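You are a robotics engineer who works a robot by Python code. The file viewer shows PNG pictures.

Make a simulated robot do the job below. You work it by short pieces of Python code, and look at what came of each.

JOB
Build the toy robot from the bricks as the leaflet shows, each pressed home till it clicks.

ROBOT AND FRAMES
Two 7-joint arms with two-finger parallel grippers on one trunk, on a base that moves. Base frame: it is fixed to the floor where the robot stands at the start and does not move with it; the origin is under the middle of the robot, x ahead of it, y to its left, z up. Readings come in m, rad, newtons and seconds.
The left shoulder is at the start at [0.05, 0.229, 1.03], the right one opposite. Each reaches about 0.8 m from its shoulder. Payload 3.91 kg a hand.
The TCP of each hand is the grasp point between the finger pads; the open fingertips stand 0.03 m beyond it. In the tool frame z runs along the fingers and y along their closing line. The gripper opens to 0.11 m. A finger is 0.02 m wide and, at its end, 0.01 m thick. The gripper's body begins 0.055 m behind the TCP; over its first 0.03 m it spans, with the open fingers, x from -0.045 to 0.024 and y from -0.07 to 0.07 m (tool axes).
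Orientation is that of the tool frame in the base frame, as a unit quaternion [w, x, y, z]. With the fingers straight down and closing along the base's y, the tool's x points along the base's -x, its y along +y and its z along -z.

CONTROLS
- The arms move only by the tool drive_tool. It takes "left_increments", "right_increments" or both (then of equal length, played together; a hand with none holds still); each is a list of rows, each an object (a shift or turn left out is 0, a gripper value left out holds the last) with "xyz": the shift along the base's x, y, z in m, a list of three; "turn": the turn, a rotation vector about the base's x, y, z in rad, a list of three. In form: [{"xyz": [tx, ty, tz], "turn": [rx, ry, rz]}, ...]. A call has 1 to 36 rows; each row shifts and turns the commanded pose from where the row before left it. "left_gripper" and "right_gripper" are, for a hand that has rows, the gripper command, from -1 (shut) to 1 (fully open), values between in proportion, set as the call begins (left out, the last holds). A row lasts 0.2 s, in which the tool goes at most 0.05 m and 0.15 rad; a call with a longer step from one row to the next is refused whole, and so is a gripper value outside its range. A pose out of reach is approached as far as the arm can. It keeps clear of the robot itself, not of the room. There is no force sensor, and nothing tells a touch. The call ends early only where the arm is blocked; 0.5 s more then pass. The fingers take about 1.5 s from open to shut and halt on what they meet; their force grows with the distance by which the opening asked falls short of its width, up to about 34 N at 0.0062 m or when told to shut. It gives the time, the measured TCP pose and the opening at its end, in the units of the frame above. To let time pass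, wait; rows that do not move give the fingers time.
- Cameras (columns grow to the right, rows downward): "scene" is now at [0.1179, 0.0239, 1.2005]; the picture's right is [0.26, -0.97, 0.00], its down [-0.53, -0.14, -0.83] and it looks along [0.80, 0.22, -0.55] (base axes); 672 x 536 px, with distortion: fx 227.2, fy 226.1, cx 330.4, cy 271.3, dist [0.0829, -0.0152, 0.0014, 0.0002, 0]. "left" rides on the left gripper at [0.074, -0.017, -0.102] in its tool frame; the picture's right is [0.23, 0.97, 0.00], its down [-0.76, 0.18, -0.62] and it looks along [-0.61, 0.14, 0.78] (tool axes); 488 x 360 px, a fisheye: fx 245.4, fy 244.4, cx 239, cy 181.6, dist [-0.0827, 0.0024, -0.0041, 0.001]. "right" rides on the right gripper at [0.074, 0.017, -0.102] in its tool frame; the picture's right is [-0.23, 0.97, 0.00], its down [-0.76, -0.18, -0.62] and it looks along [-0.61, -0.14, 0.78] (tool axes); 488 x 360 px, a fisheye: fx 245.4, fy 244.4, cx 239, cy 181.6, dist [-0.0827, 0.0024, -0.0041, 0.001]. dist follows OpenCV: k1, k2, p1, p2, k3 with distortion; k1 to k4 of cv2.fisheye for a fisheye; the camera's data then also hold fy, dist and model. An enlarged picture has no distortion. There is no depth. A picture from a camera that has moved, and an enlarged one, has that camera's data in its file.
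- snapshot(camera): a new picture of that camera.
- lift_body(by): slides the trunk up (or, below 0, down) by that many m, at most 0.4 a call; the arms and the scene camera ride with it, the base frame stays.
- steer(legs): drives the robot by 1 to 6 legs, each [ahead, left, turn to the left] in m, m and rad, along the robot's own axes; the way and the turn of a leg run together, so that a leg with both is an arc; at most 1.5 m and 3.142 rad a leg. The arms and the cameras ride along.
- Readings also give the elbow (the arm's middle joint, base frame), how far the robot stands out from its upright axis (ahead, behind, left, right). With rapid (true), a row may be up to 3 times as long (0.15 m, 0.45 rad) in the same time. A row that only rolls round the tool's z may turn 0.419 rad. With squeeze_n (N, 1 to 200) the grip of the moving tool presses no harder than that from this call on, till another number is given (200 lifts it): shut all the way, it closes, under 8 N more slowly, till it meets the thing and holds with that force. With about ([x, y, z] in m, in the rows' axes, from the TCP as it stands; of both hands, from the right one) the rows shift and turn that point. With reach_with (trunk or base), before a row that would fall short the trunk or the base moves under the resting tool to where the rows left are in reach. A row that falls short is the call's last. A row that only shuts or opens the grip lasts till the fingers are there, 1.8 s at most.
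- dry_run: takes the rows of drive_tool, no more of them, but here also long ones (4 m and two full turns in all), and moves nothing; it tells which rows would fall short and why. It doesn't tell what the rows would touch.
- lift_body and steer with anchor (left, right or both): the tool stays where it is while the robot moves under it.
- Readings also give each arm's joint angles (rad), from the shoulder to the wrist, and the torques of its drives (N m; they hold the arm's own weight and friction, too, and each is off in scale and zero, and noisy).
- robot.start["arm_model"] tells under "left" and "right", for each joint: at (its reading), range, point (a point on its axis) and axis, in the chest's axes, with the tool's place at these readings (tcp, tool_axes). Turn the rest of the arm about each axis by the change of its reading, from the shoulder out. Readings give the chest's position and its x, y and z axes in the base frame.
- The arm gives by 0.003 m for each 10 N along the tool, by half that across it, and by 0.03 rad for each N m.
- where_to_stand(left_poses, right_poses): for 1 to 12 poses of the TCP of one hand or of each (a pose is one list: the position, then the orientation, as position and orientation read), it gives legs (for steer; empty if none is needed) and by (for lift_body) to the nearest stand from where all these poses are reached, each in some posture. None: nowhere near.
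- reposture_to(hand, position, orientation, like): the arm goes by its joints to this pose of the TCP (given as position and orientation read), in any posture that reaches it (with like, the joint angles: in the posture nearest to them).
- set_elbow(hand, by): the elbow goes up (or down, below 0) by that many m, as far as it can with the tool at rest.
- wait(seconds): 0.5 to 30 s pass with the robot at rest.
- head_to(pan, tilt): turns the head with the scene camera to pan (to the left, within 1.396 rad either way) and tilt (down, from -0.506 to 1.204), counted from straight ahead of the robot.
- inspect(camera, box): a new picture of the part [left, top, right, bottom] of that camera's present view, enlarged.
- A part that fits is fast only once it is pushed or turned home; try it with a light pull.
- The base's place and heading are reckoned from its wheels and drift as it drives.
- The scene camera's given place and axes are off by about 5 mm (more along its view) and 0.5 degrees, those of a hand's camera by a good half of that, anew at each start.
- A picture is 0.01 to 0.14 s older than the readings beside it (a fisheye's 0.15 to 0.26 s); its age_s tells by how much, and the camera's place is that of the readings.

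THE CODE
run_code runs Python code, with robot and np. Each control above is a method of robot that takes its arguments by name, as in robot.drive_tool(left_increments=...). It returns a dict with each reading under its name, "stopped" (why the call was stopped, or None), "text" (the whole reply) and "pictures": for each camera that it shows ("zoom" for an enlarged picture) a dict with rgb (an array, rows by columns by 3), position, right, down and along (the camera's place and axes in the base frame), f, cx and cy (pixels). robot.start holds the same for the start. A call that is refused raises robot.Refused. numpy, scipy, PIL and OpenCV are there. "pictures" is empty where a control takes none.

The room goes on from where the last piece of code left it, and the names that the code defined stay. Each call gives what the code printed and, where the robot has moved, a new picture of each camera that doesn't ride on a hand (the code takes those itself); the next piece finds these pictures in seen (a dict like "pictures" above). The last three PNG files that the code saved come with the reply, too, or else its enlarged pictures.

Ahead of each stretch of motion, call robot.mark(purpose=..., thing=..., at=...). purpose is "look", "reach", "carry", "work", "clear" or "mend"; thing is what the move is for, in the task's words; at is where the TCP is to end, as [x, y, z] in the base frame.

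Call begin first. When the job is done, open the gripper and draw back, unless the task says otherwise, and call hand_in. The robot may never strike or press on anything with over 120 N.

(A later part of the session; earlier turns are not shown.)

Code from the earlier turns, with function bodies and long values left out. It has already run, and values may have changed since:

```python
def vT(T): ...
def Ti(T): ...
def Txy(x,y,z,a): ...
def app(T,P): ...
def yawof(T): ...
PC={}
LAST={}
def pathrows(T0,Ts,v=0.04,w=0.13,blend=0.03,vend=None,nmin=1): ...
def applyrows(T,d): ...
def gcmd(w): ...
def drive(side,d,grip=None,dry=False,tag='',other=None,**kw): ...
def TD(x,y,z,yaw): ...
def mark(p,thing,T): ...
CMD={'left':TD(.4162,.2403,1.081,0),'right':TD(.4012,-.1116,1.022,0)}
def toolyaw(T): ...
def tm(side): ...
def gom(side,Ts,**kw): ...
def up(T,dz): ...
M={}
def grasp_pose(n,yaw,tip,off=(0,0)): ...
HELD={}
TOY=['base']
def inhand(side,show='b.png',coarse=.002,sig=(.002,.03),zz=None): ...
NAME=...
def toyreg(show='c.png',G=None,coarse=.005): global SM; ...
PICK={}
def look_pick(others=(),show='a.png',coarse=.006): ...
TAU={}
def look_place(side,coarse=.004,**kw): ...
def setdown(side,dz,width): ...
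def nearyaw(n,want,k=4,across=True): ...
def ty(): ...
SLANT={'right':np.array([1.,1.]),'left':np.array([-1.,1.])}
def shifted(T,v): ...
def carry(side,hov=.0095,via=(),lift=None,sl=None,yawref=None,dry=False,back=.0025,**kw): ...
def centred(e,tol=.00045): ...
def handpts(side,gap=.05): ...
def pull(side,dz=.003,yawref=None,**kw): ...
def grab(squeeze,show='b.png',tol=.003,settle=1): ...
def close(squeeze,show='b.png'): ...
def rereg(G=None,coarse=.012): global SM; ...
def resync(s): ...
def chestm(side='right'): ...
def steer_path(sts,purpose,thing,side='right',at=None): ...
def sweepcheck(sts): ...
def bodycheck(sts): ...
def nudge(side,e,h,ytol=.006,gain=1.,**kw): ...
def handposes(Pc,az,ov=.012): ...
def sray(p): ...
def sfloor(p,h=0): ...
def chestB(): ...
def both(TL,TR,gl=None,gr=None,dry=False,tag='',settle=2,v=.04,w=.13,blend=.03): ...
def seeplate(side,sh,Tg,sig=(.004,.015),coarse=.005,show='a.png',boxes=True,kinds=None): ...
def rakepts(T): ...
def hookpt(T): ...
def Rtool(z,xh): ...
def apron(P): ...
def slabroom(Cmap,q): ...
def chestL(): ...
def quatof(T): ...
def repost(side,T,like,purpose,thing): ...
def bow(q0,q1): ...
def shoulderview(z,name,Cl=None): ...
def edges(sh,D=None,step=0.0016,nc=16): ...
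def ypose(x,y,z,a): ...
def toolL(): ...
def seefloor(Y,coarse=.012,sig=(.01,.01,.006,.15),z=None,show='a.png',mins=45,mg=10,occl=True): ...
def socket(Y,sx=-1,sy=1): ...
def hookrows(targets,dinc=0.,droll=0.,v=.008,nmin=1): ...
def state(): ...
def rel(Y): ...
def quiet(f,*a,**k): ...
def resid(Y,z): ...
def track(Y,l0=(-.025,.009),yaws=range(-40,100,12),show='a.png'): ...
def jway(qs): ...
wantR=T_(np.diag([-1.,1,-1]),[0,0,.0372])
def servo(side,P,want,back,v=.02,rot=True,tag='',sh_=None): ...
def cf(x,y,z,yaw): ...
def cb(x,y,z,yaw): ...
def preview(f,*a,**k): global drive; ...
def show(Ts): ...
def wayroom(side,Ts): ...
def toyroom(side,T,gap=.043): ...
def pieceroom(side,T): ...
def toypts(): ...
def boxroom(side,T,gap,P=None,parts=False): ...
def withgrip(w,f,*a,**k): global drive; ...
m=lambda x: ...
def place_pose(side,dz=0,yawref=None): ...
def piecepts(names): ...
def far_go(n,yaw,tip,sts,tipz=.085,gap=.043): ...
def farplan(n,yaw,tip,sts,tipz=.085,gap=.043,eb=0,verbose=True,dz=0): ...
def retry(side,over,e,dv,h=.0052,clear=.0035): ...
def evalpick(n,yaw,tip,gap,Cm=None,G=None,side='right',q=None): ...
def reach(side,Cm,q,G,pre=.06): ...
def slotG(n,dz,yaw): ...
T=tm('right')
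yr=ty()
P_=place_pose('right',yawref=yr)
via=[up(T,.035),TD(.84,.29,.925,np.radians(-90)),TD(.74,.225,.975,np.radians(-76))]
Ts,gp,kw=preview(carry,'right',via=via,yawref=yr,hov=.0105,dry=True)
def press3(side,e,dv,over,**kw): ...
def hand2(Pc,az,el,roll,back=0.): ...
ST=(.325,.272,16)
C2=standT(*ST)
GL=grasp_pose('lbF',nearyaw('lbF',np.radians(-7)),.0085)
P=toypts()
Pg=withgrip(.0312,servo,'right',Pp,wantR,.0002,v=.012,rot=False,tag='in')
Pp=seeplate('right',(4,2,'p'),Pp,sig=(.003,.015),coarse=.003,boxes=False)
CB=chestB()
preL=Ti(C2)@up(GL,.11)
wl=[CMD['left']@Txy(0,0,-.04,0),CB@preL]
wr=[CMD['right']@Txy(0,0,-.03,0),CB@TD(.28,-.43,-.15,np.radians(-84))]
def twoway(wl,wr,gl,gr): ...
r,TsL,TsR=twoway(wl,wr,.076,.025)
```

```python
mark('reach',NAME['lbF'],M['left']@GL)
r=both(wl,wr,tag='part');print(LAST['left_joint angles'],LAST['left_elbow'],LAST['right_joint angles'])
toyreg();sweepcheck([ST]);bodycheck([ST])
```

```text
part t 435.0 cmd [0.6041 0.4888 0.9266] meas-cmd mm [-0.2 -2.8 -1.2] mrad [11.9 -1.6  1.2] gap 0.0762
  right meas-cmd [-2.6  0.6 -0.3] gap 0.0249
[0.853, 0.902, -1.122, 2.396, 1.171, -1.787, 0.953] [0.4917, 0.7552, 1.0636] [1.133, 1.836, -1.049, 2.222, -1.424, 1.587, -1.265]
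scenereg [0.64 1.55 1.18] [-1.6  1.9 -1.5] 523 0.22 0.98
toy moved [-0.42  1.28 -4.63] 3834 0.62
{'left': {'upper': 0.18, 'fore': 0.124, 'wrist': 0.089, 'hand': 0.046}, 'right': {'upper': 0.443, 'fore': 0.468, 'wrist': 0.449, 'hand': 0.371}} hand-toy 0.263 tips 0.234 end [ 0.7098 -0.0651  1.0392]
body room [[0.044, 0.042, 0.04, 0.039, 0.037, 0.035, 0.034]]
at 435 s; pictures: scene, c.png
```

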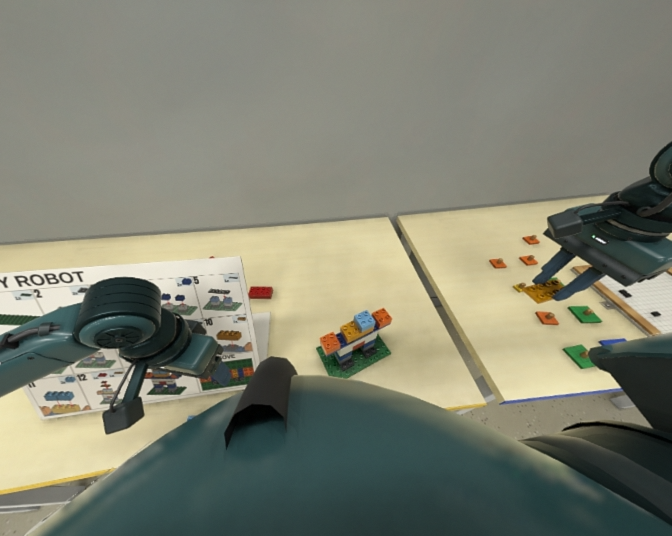

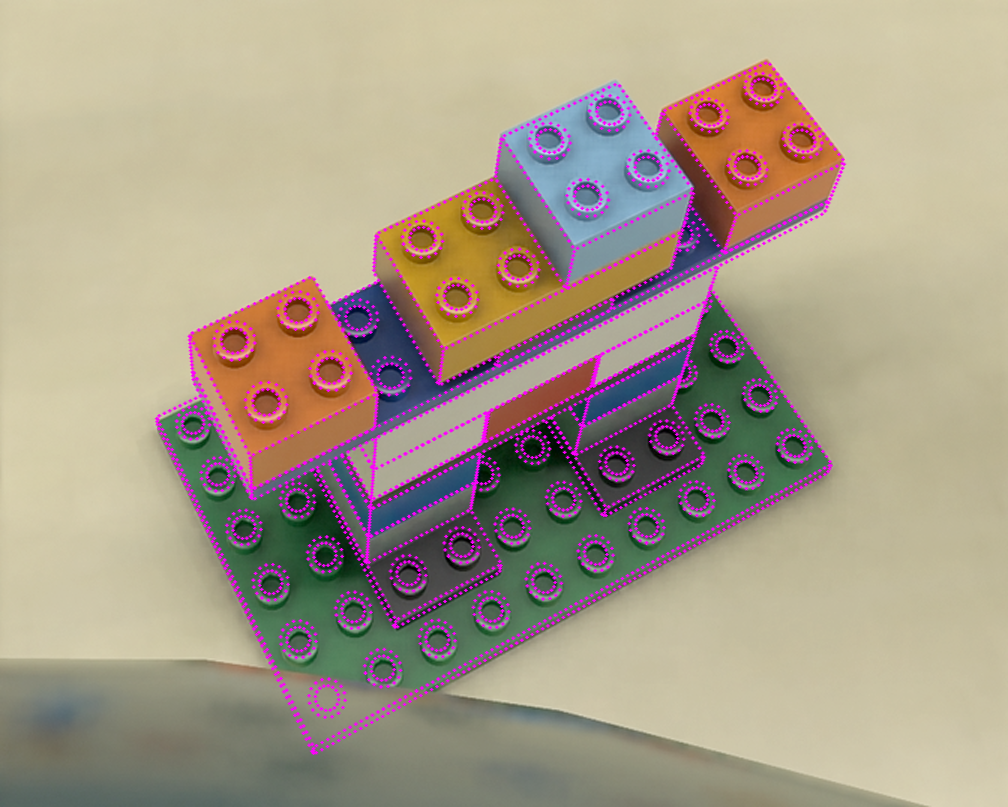

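```python
steer_path([ST],'reach',NAME['lbF'],side='left',at=M['left']@GL)
vs=rereg(G=[['red24'],list(TOY)])
for s in CMD: resync(s)
yaw=nearyaw('lbF',np.radians(-7));PICK.update(side='left',n='lbF',yaw=yaw,tip=.0085,off=(0,0))
look_pick(coarse=.015)
print(tm('left')[:3,3],np.degrees(toolyaw(tm('left'))),chestm('left')[:3,3],np.degrees(yawof(chestm('left'))))
GL=grasp_pose('lbF',yaw,.0085);wayroom('left',[GL]);r=gom('left',[GL],dry=True)
```

```text
steer t 436.2 legs [[-0.015, 0.002, 0.159]] chest [0.3223, 0.2702, 1.1897] 16.48 stopped None [array([-0.3, -2.4, -0.6]), array([-3.5, -0.2,  1.6])] gaps 0.0762 0.0249
scenereg [-1.59 -1.3  -2.97] [-0.1 -5.1  2.3] 4449 0.54 0.73
  map shift at table [ 1.3 -0.5  0. ] 2.3
locate: map-pred mm [ 0.33  4.6  -2.04] mrad [ 2.7  0.1 -4.3] sd [0.33 0.3  0.33 2.36 2.63 2.01] 300 0.36 0.87 tips above table 115.2
[0.5603 0.5274 0.9207] -6.915477923288252 [0.3291 0.2743 1.1862] 16.150300928189996
  ik err 0.0 {'upper': 0.259, 'fore': 0.115, 'wrist': 0.08, 'hand': 0.044} end q [ 0.66  0.9  -1.28  2.23  0.87 -1.54  0.85] toy room 0.189
dry 6 every row is in reach
at 436 s; pictures: scene, a.png
```

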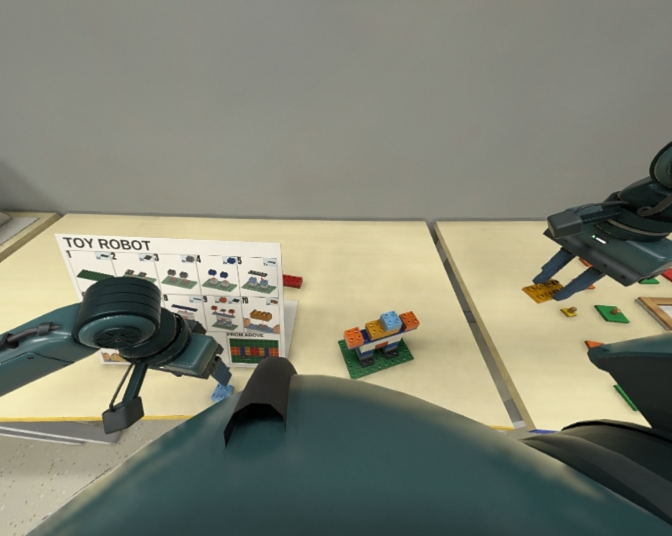

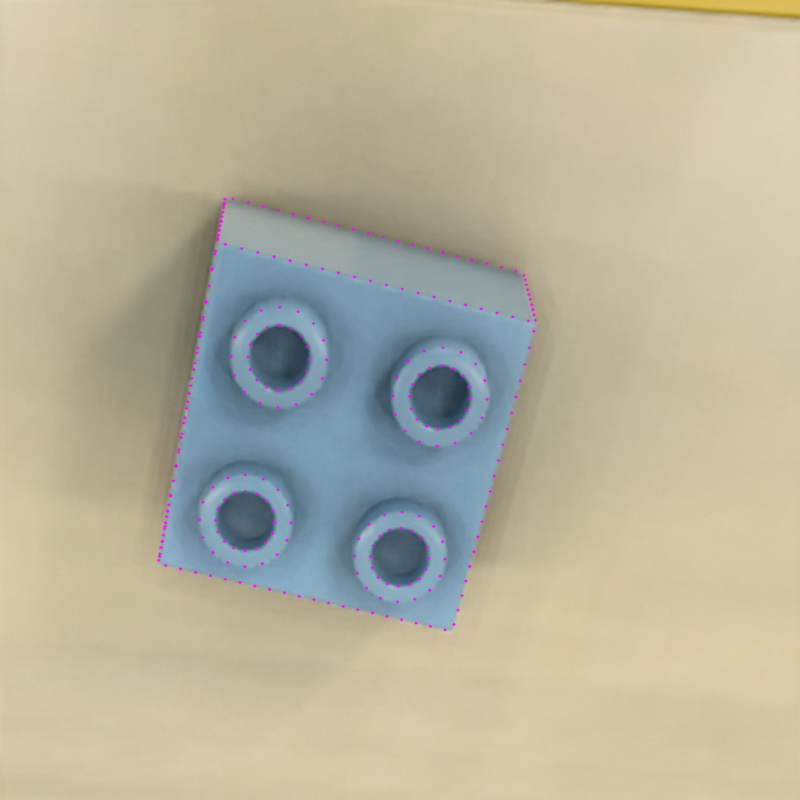

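```python
withgrip(.046,grab,30,tol=.004)
T=tm('left');yr=ty();P_=place_pose('left',yawref=yr);print(P_[:3,3],np.degrees(toolyaw(P_)))
via=[up(T,.05),TD(.575,.40,.935,np.radians(-25)),TD(.625,.28,.985,np.radians(-55))]
Ts,gp,kw=preview(carry,'left',via=via,yawref=yr,hov=.0105,sl=(-.007,0),dry=True);wayroom('left',Ts);P=toypts()
print([round(float(pieceroom('left',T)),3) for T in Ts]);print([boxroom('left',T,.031,P) for T in Ts]);show(Ts)
print(SLANT,[np.round((Ti(PC['base']['T'])@T@HELD['left']['T'])[:3,3]*1e3,1).tolist() for T in Ts[-8:]])
```

```text
down t 438.4 cmd [0.5494 0.5253 0.8199] meas-cmd mm [-0.7  0.1 -2.4] mrad [8.3 5.5 4.1] gap 0.0458
locate: map-pred mm [ 2.52 -0.38  1.5 ] mrad [ 1.7  0.3 -6.7] sd [0.1  0.06 0.15 2.46 2.1  1.94] 268 0.37 0.8 tips above table 10.0
  off in tool axes [-2.5 -0.  -1.5]
Traceback (most recent call last):
  File "code245", line 2, in <module>
    withgrip(.046,grab,30,tol=.004)
    ~~~~~~~~^^^^^^^^^^^^^^^^^^^^^^^
  File "code189", line 9, in withgrip
    try: return f(*a,**k)
                ~^^^^^^^^
RuntimeError: grasp pose off
at 438 s; pictures: scene, 1290_zoom.png
```

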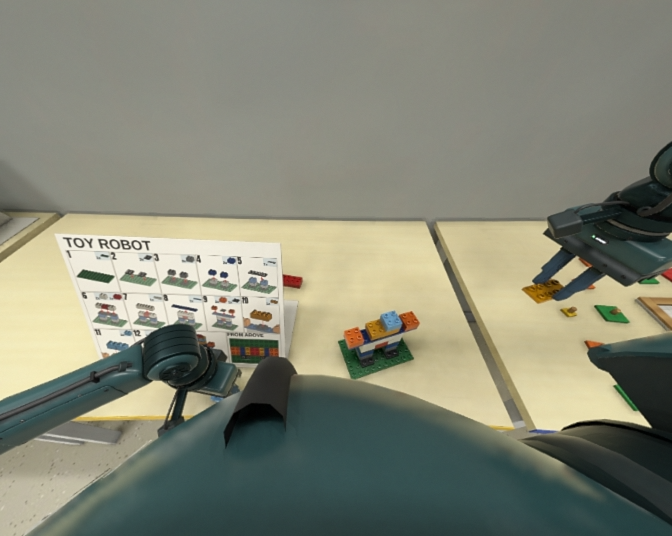

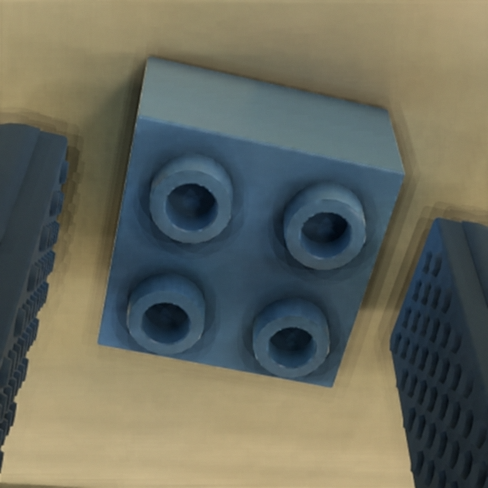

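```python
close(30)
T=tm('left');yr=ty();P_=place_pose('left',yawref=yr);print(P_[:3,3],np.degrees(toolyaw(P_)))
via=[up(T,.05),TD(.575,.40,.935,np.radians(-25)),TD(.625,.28,.985,np.radians(-55))]
Ts,gp,kw=preview(carry,'left',via=via,yawref=yr,hov=.0105,sl=(-.007,0),dry=True);wayroom('left',Ts);P=toypts()
print([round(float(pieceroom('left',T)),3) for T in Ts]);print([boxroom('left',T,.031,P) for T in Ts]);show(Ts)
print(SLANT,[np.round((Ti(PC['base']['T'])@T@HELD['left']['T'])[:3,3]*1e3,1).tolist() for T in Ts[-8:]])
```

```text
close t 439.3 cmd [0.5494 0.5253 0.8199] meas-cmd mm [-0.2  0.4 -2.4] mrad [6.2 3.6 8.7] gap 0.0301
inhand: bottom centre in tool mm [ 1.18 -0.2  38.79] mrad [10.9 -1.7  1.5] change [  0.25   1.37   1.21   1.68 -10.87  -8.13] sd [0.09 0.13 0.18 3.04 3.85 2.81] 239 0.47 0.71
[0.672  0.2092 0.9415] -68.05425112351575
  ik err 0.0 {'upper': 0.098, 'fore': 0.104, 'wrist': 0.082, 'hand': 0.044} end q [ 1.18 -0.24 -1.39  1.54  1.17 -1.82  0.22] toy room 0.021
[0.251, 0.251, 0.22, 0.191, 0.162, 0.133, 0.102, 0.075, 0.053, 0.043, 0.045, 0.037, 0.013, 0.0, 0.0, 0.0, 0.0, 0.0, 0.0]
[0.183, 0.188, 0.163, 0.14, 0.123, 0.114, 0.101, 0.078, 0.061, 0.054, 0.054, 0.046, 0.023, 0.007, 0.004, 0.004, 0.004, 0.004, 0.004]
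[0.5602 0.5277 0.8315] -7.4
[0.5603 0.5265 0.865 ] -7.5
[0.5638 0.4966 0.8815] -11.7
[0.5673 0.4667 0.8981] -15.8
[0.5707 0.4368 0.9146] -19.9
[0.5747 0.4069 0.9309] -24.2
[0.5843 0.3776 0.9443] -30.6
[0.5958 0.35   0.9558] -37.5
[0.6073 0.3224 0.9673] -44.4
[0.6189 0.2947 0.9788] -51.3
[0.6347 0.2654 0.985 ] -57.7
[0.6537 0.2367 0.9851] -63.0
[0.6714 0.2101 0.978 ] -67.9
[0.672  0.2092 0.961 ] -68.1
[0.672  0.2092 0.9561] -68.1
[0.672  0.2092 0.9534] -68.1
[0.672  0.2092 0.952 ] -68.1
[0.672  0.2092 0.952 ] -68.1
[0.672  0.2092 0.952 ] -68.1
{'right': array([1., 1.]), 'left': array([ 1.3 , -0.55])} [[-48.3, -6.8, 170.8], [-17.0, -0.2, 163.7], [-15.9, -0.0, 146.7], [-16.0, 0.0, 141.8], [-16.0, 0.0, 139.1], [-16.0, -0.0, 137.7], [-16.0, -0.0, 137.7], [-16.0, -0.0, 137.7]]
at 439 s; pictures: scene, b.png
```

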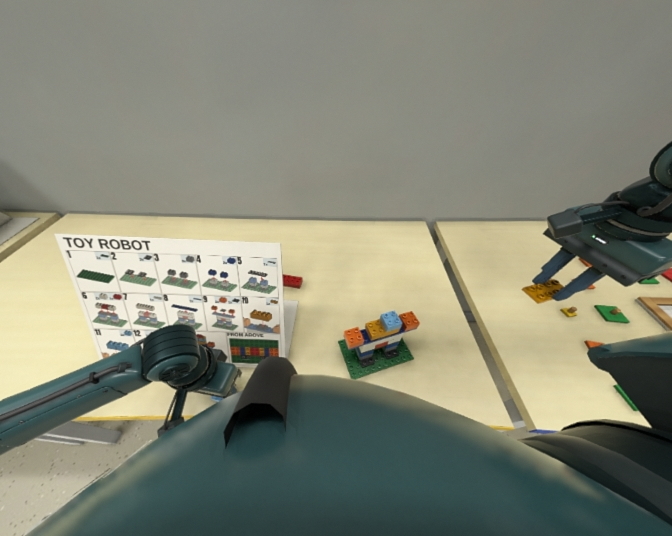

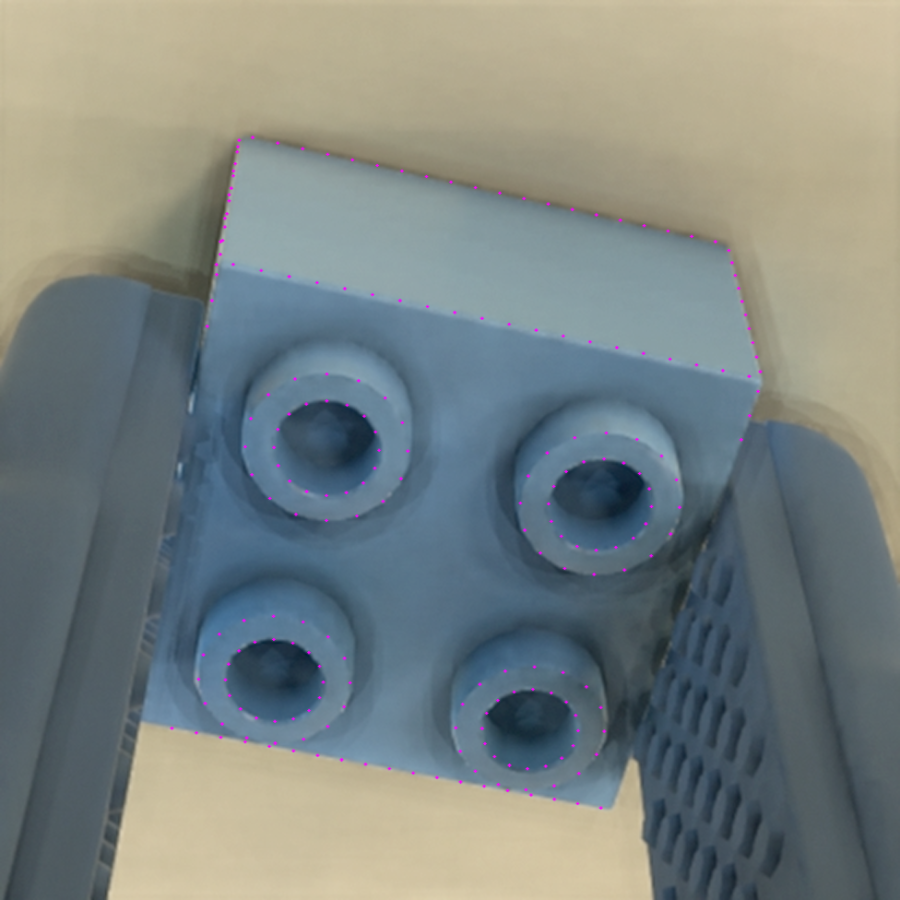

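```python
Ts,gp,kw=preview(carry,'left',via=via,yawref=yr,hov=.0115,back=.0045,dry=True);wayroom('left',Ts)
pr=[round(float(pieceroom('left',T)),4) for T in Ts];print(pr);print([boxroom('left',T,.031,P) for T in Ts])
print([np.round((Ti(PC['base']['T'])@T@HELD['left']['T'])[:3,3]*1e3,1).tolist() for T in Ts[-8:]])
if min(pr)>=.005:
    carry('left',via=via,yawref=yr,hov=.0115,back=.0045);e=look_place('left',coarse=.008);print(LAST['left_joint angles'])
```

```text
ik err 0.0 {'upper': 0.099, 'fore': 0.103, 'wrist': 0.082, 'hand': 0.044} end q [ 1.18 -0.22 -1.38  1.56  1.17 -1.82  0.22] toy room 0.021
[0.2508, 0.2486, 0.2167, 0.1859, 0.1552, 0.1243, 0.0932, 0.0659, 0.047, 0.0438, 0.043, 0.0226, 0.0124, 0.0088, 0.0068, 0.0059, 0.0059, 0.0059]
[0.183, 0.186, 0.16, 0.137, 0.12, 0.113, 0.093, 0.07, 0.056, 0.054, 0.053, 0.032, 0.018, 0.013, 0.011, 0.01, 0.01, 0.01]
[[-66.2, -5.0, 170.8], [-33.6, 6.3, 164.7], [-28.4, 5.2, 147.8], [-24.8, 3.7, 142.8], [-22.8, 2.9, 140.1], [-21.9, 2.5, 138.7], [-21.9, 2.5, 138.7], [-21.9, 2.5, 138.7]]
dry 18 every row is in reach
carry lbF t 443.0 cmd [0.6631 0.2138 0.9587] meas-cmd mm [-1.   0.3 -1.9] mrad [ 8.8 -8.3 12.6] gap 0.0301
inhand: bottom centre in tool mm [ 1.09 -0.3  38.72] mrad [15.1 -3.5  5.4] change [ 0.1   0.09  0.08  1.76 -4.24 -3.91] sd [0.08 0.1  0.15 2.43 3.48 2.46] 237 0.28 0.84
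toyview: tool-pred [-2.02 -2.37 -0.54] [ 10.4 -14.4   3.2] hand change [-0.   -0.04  0.08 -0.75  1.47  1.18] fit 3122 0.47 0.8
  piece-place (toy axes) mm [-4.52  0.28 11.12] mrad [3.6 1.5 0.4] sd [0.04 0.03 0.08 0.27 0.31 0.43 0.07 0.09 0.13 2.24 3.05 2.26]
[1.389, -0.208, -1.555, 1.552, 1.382, -1.628, 0.297]
at 443 s; pictures: scene, a.png
```

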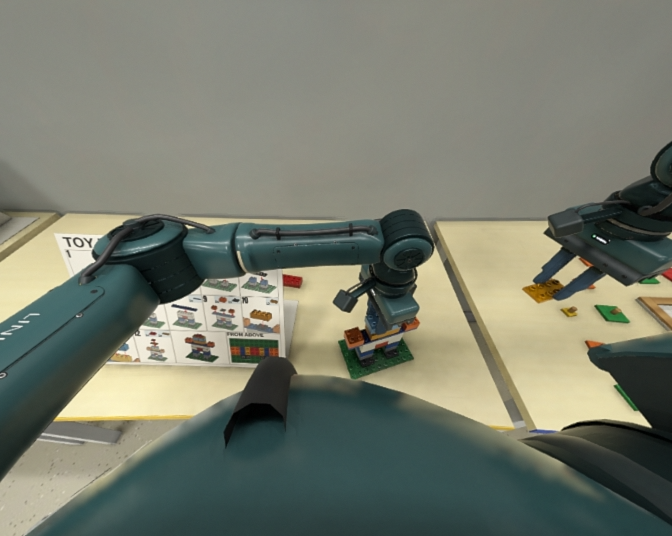

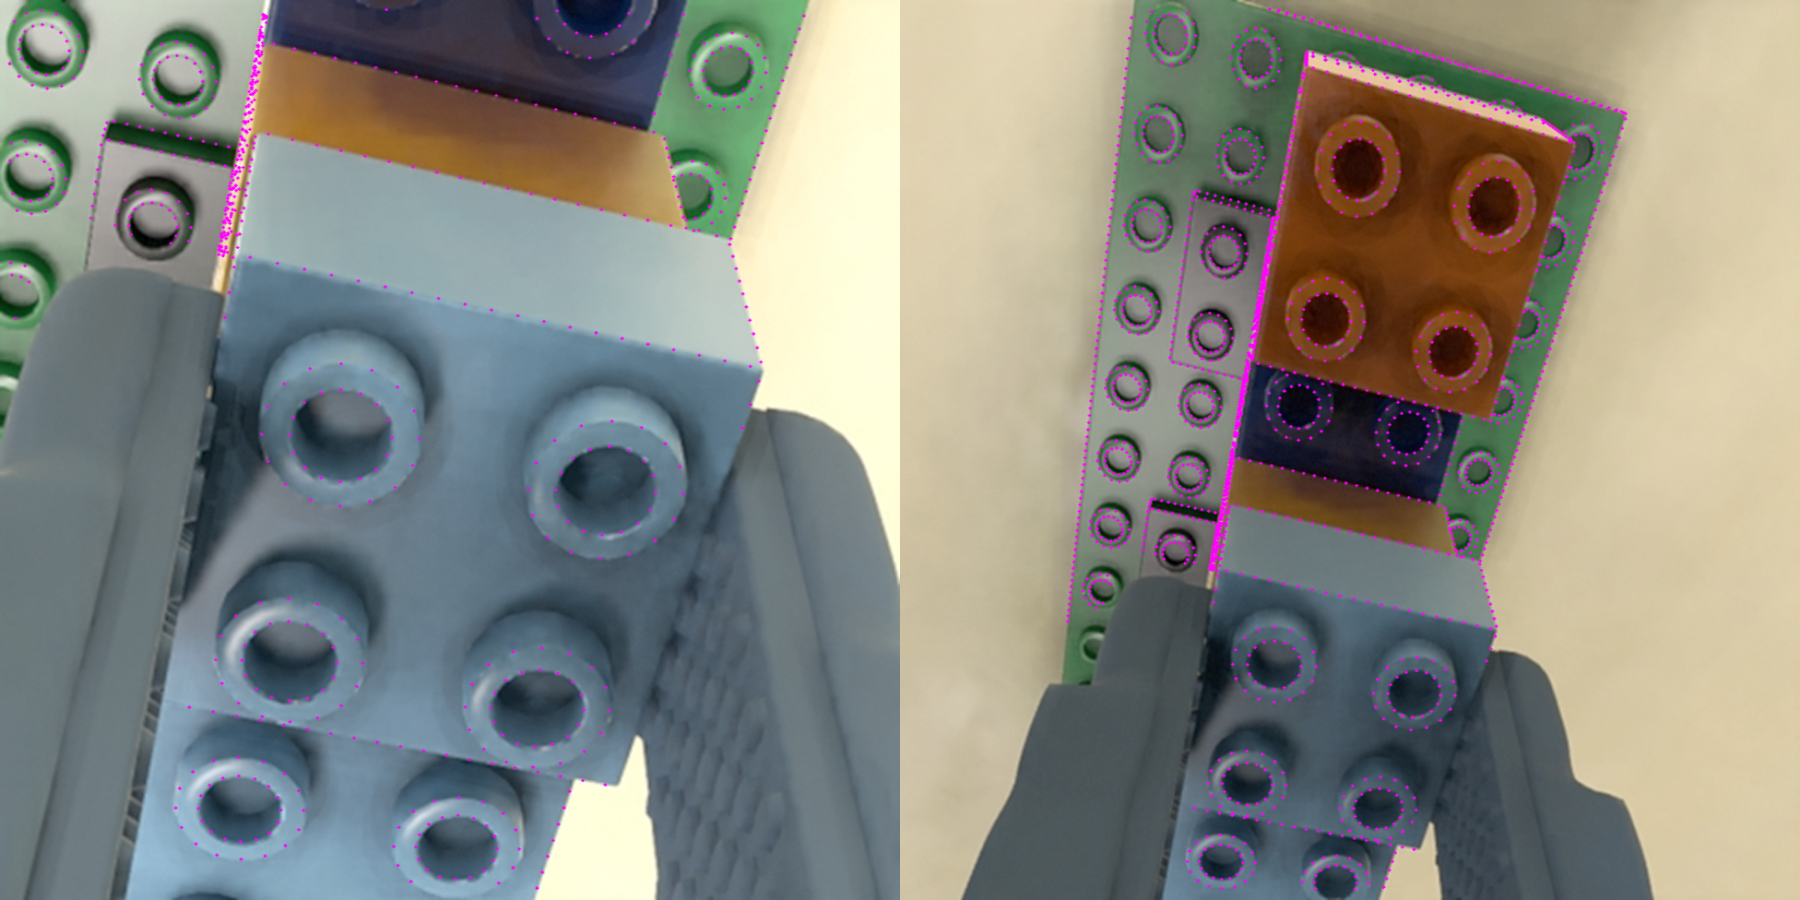

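```python
e=nudge('left',e,.0054)
if centred(e,.0006): e=press3('left',e,(0,0),.0062)
```

```text
trim t 443.7 cmd [0.6646 0.2095 0.953 ] meas-cmd mm [-0.4 -1.1 -1.8] mrad [ 7.2 -7.2  9.5] gap 0.0301
toyview: tool-pred [-0.19  0.61  0.58] [ -1.3 -13.    2. ] hand change [-0.14  0.15 -0.37 -0.44  4.92  0.19] fit 3063 0.72 0.65
  piece-place (toy axes) mm [-0.04 -0.02  5.6 ] mrad [ 2.9 -8.4  2.6] sd [0.04 0.04 0.09 0.38 0.36 0.55 0.08 0.09 0.14 2.3  3.49 2.32]
  centred [-0.09 -0.02]
press t 445.2 cmd [0.6646 0.2095 0.9412] meas-cmd mm [-0.7 -0.6  4.8] mrad [  6.7 -11.6   7.4] gap 0.0301
  force (13.6, array([ 0.2,  2.3, 14.8]))
toyview: tool-pred [-0.33 -0.43 -1.85] [  6.9 -14.8  -1.4] hand change [-0.05  0.01  0.1   0.81  0.47  0.61] fit 3007 0.46 0.8
  piece-place (toy axes) mm [ 0.25  0.22 -0.24] mrad [ 8.1 -2.2 -0.8] sd [0.04 0.04 0.07 0.3  0.29 0.45 0.09 0.13 0.16 3.05 3.69 2.49]
at 445 s; pictures: scene, a.png
```

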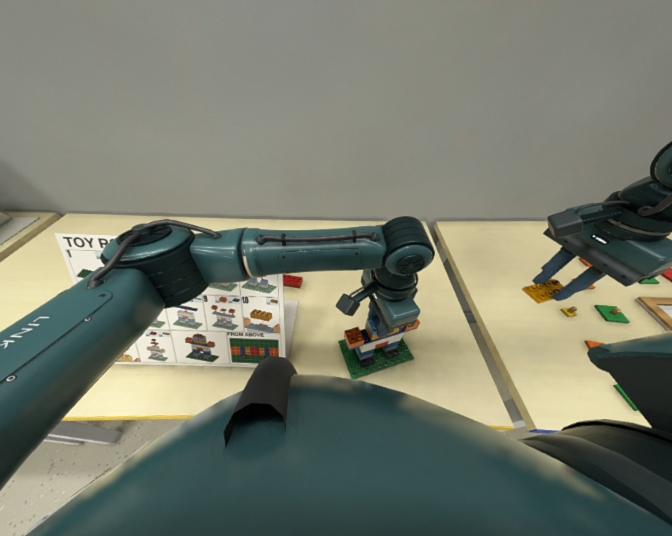

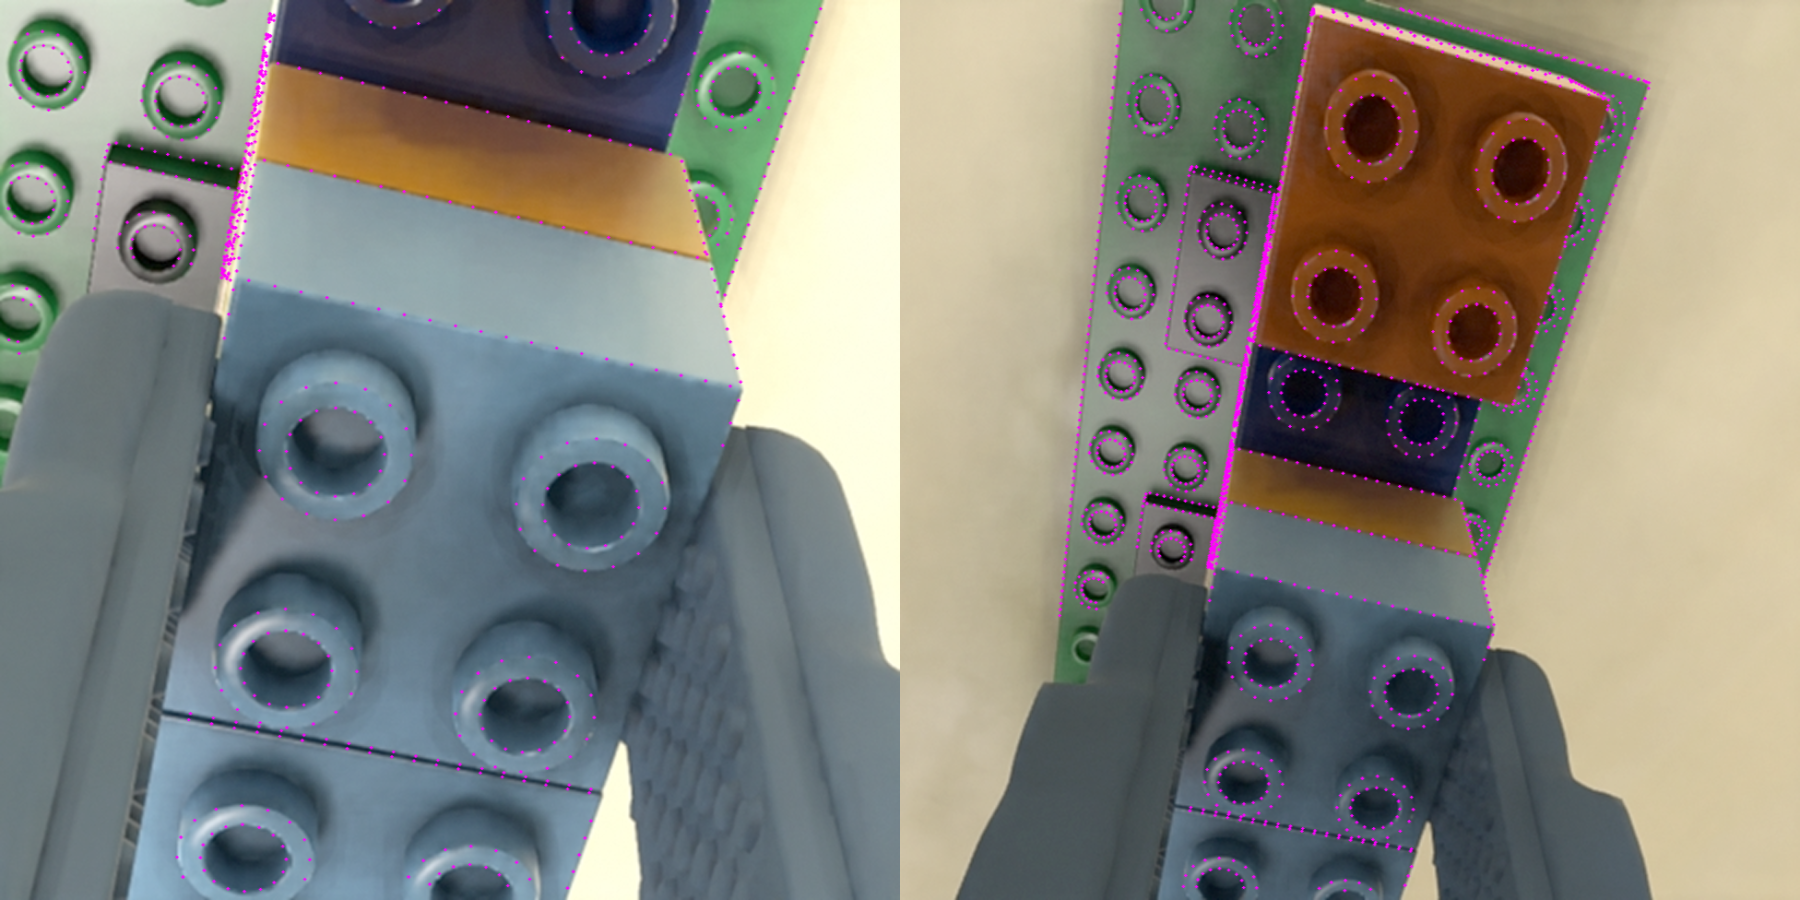

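```python
z0=LAST['left_position'][2];e=pull('left',dz=.003);rose=LAST['left_position'][2]-z0
if e[2]<.0007 and rose>.0012:
    setdown('left',min(.003,max(.002,rose)),.043)
    inhand('right');CB=chestB()
    P_=place_pose('right',yawref=ty());print(P_[:3,3],np.degrees(toolyaw(P_)),tm('right')[:3,3])
    wl=[up(CMD['left'],.045),M['left']@TD(.575,.42,1.04,np.radians(-35)),CB@TD(.27,.36,-.14,np.radians(-10))]
    wr=[M['right']@T for T in (up(shifted(P_,[.03,-.008,0]),.055),up(shifted(P_,[-.004,-.006,0]),.03),up(shifted(P_,[-.002,-.0025,0]),.0125))]
    r,TsL,TsR=twoway(wl,wr,.043,.025);print([round(float(pieceroom('right',T)),3) for T in TsR]);show(TsR[-5:])
```

```text
pull t 446.1 cmd [0.6646 0.2095 0.9503] meas-cmd mm [-1.2  0.5 -3.1] mrad [ 8.9 -8.3  7.4] gap 0.0301
  force (-2.9, array([ 0.3, -0.5, -3.1])) hand rose mm 1.2
toyview: tool-pred [-0.26 -0.43 -1.68] [  6.7 -13.9  -1. ] hand change [-0.    0.   -0.09 -0.6   1.1   0.27] fit 2989 0.46 0.79
  piece-place (toy axes) mm [ 0.26  0.21 -0.27] mrad [ 8.3 -1.5 -0.7] sd [0.04 0.04 0.07 0.3  0.29 0.45 0.09 0.13 0.17 2.98 3.63 2.44]
set down t 446.8 cmd [0.6646 0.2095 0.9483] meas-cmd mm [-1.3  0.  -0.9] mrad [ 6.1 -8.9  7.4] gap 0.0301
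open t 447.3 cmd [0.6646 0.2095 0.9483] meas-cmd mm [-1.2  0.1 -0.9] mrad [ 6.1 -8.9  7.4] gap 0.0435
inhand: bottom centre in tool mm [ 1.06 -0.   37.22] mrad [-7.   5.9  0.4] change [-0.1  -0.04  0.18 -1.75  1.82 -1.12] sd [0.12 0.06 0.19 4.95 3.08 1.38] 372 0.33 0.87
[0.6777 0.1944 0.9591] -68.11735193168217 [ 0.7143 -0.0666  1.038 ]
[(0.007, 0.191, 0.113), (0.035, 0.174, 0.099), (0.051, 0.158, 0.109), (0.079, 0.142, 0.121), (0.097, 0.128, 0.133), (0.123, 0.115, 0.146), (0.152, 0.105, 0.16), (0.182, 0.096, 0.175), (0.212, 0.085, 0.19), (0.243, 0.073, 0.207), (0.276, 0.064, 0.224), (0.309, 0.058, 0.242), (0.339, 0.051, 0.262), (0.371, 0.041, 0.284), (0.405, 0.025, 0.313), (0.423, 0.016, 0.333)]
  ik err 0.0034 {'upper': 0.115, 'fore': 0.115, 'wrist': 0.152, 'hand': 0.097} end q [ 1.2   1.71 -1.02  2.39  1.74 -1.66  0.53] toy room 0.053
  ik err 0.0 {'upper': 0.426, 'fore': 0.218, 'wrist': 0.197, 'hand': 0.134} end q [ 1.12  0.87 -1.18  2.36 -1.75  1.79 -0.26] toy room 0.029
dry 18 every row is in reach
  end errors [ 0.  0.  0. -0. -0.  0.] [0. 0. 0. 0. 0. 0.]
[0.17, 0.153, 0.138, 0.123, 0.11, 0.099, 0.09, 0.079, 0.067, 0.058, 0.054, 0.051, 0.044, 0.033, 0.018, 0.008]
[0.6827 0.1524 1.014 ] -68.1
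[0.6788 0.1702 1.0076] -68.1
[0.6742 0.1855 0.9968] -68.1
[0.6725 0.1955 0.9811] -68.1
[0.6746 0.1953 0.9716] -68.1
at 447 s; pictures: scene, a.png, b.png
```

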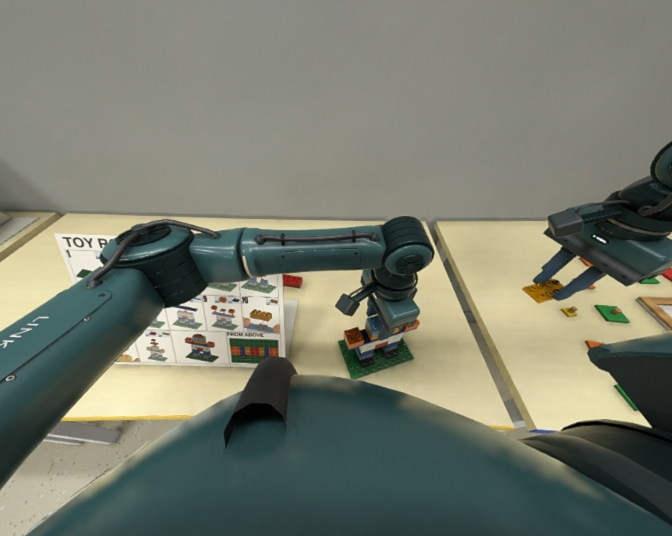

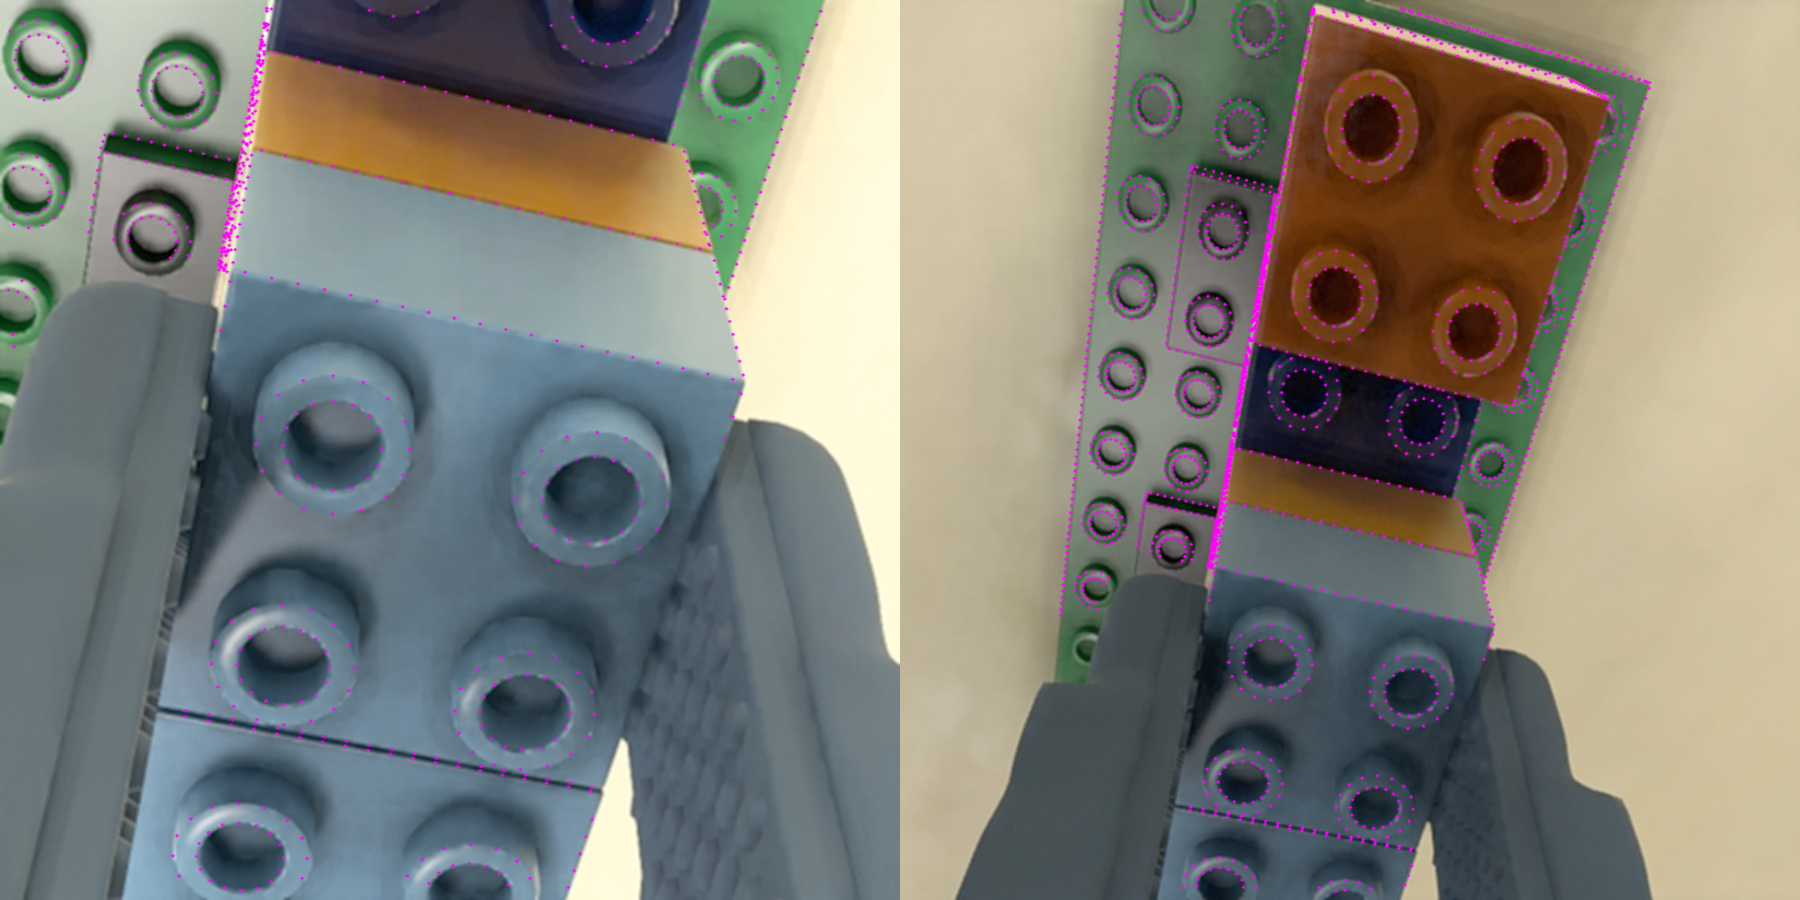

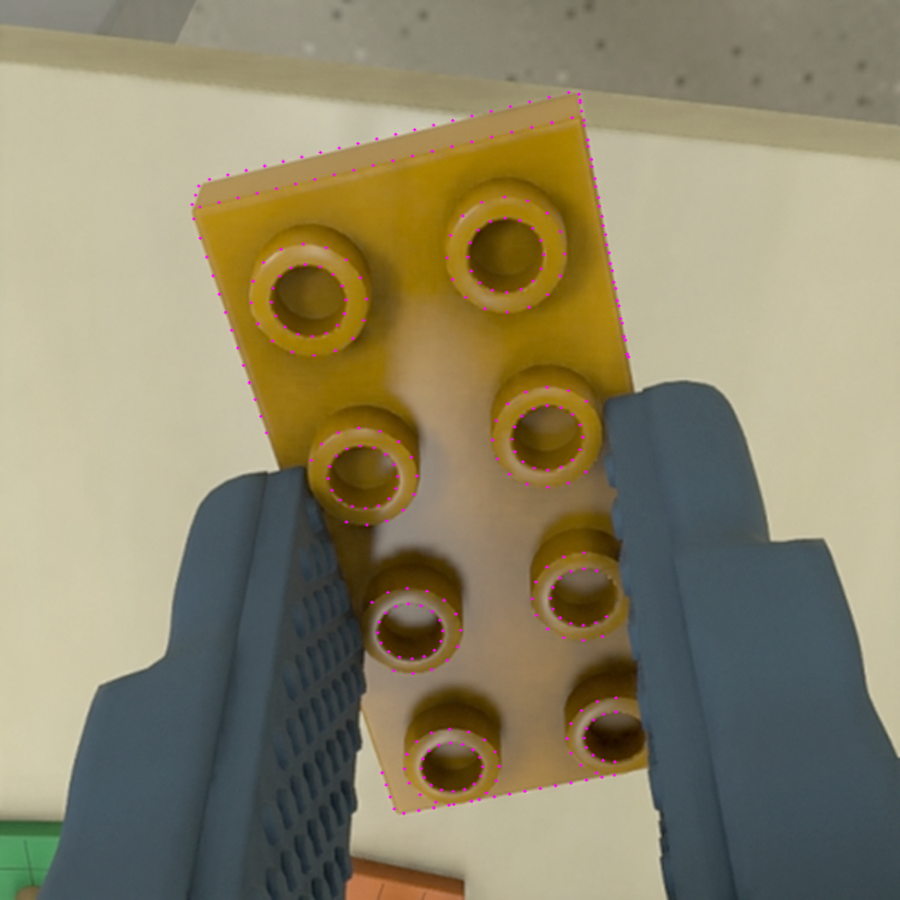

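```python
mark('carry',NAME['ypl'],M['right']@P_)
r=both(wl,wr,tag='swap');TAU['right']=np.array(LAST['right_joint torques']);print(LAST['right_joint angles'],LAST['left_joint angles'])
e=look_place('right',coarse=.008)
```

```text
swap t 451.0 cmd [0.4781 0.6924 1.0488] meas-cmd mm [-0.5 -1.4 -0.7] mrad [1.8 4.1 6.9] gap 0.0435
  right meas-cmd [ 1.   1.3 -0.6] gap 0.0249
[1.178, 0.876, -1.243, 2.351, -1.731, 1.763, -0.253] [1.408, 1.688, -1.213, 2.391, 1.726, -1.695, 0.548]
inhand: bottom centre in tool mm [ 0.83 -0.08 37.6 ] mrad [-5.   3.6  0.2] change [ 0.23 -0.08 -0.38 -2.   -2.32  0.21] sd [0.12 0.06 0.19 5.03 3.   1.42] 366 0.31 0.9
toyview: tool-pred [0.24 3.47 0.07] [ -5.5  -4.1 -11.4] hand change [-0.01 -0.    0.01 -0.1  -0.97 -0.03] fit 4477 0.25 0.91
  piece-place (toy axes) mm [-4.66 -0.99 12.18] mrad [  6.7  -4.  -11.3] sd [0.05 0.04 0.11 0.26 0.34 0.38 0.1  0.05 0.16 4.03 2.49 1.19]
at 451 s; pictures: scene, a.png
```

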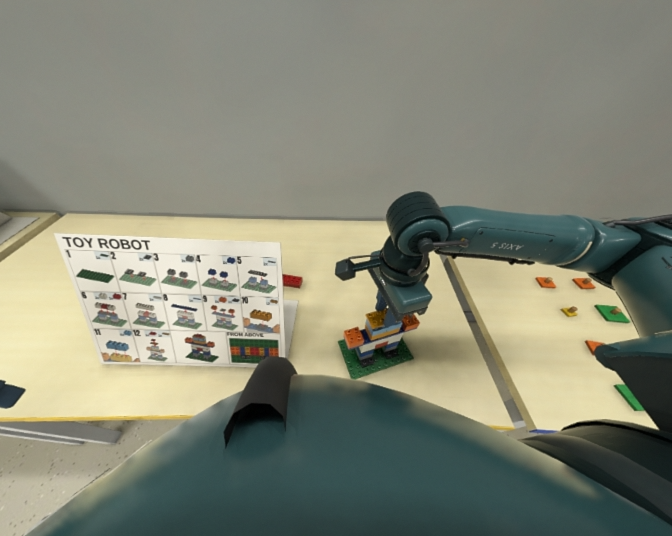

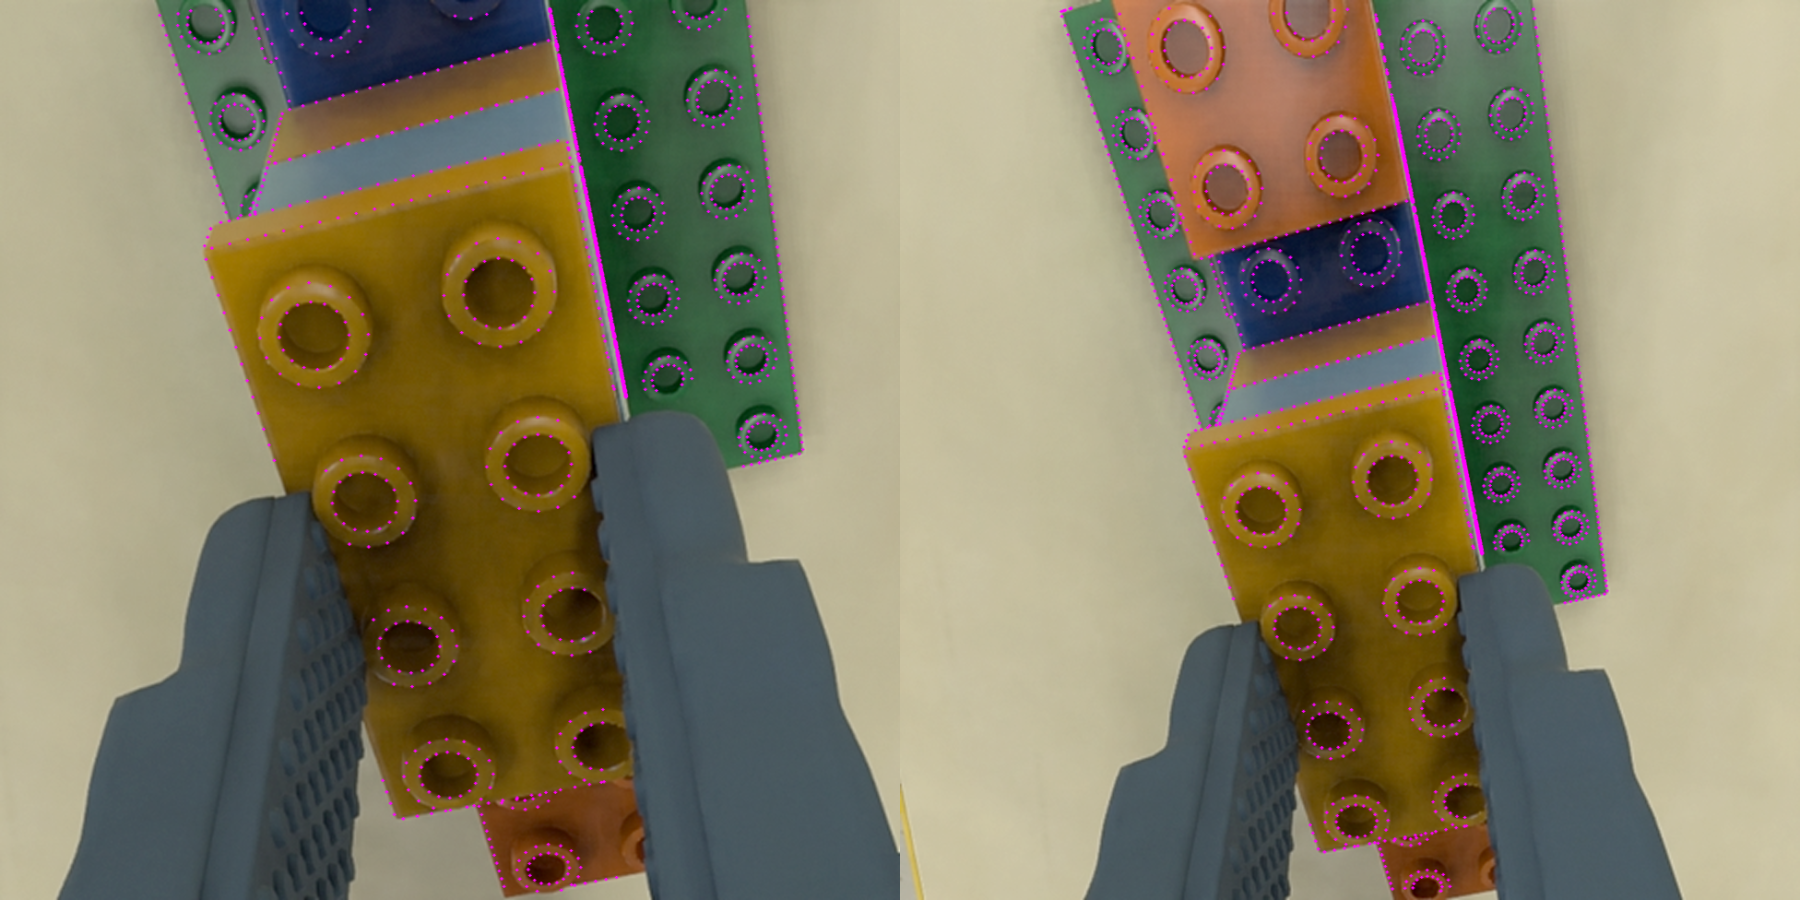

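```python
e=nudge('right',e,.0054);print(LAST['right_joint angles'])
if centred(e,.0006): e=press3('right',e,(0,0),.0105)
```

```text
trim t 451.7 cmd [0.6708 0.1937 0.9687] meas-cmd mm [0.3 1.6 1.4] mrad [-5.   3.3  6.7] gap 0.0249
toyview: tool-pred [-0.07 -0.56  0.69] [-3.3 -5.2 -4. ] hand change [-0.15  0.12  0.36  2.53  1.6  -0.32] fit 4283 0.31 0.91
  piece-place (toy axes) mm [ 0.33 -0.08  6.45] mrad [11.1 -0.7 -4.3] sd [0.05 0.04 0.12 0.27 0.33 0.4  0.11 0.05 0.17 4.11 2.59 1.2 ]
[1.164, 0.894, -1.25, 2.347, -1.751, 1.747, -0.283]
  centred [ 0.28 -0.08]
press t 453.4 cmd [0.6708 0.1937 0.9518] meas-cmd mm [-0.6  1.6 15.4] mrad [-1.1 -1.7 10.7] gap 0.025
  force (36.6, array([-2.5, -1.5, 38.1]))
toyview: tool-pred [ 0.5  -0.02  1.93] [-0.4 -7.9 -3.8] hand change [ -0.01  -0.07   0.46 -11.59  -0.54  -1.08] fit 3366 0.32 0.92
  piece-place (toy axes) mm [0.33 0.65 3.88] mrad [ 3.   0.4 -4.9] sd [0.04 0.05 0.1  0.33 0.31 0.4  0.1  0.05 0.16 4.06 2.53 1.17]
at 453 s; pictures: scene, a.png
```

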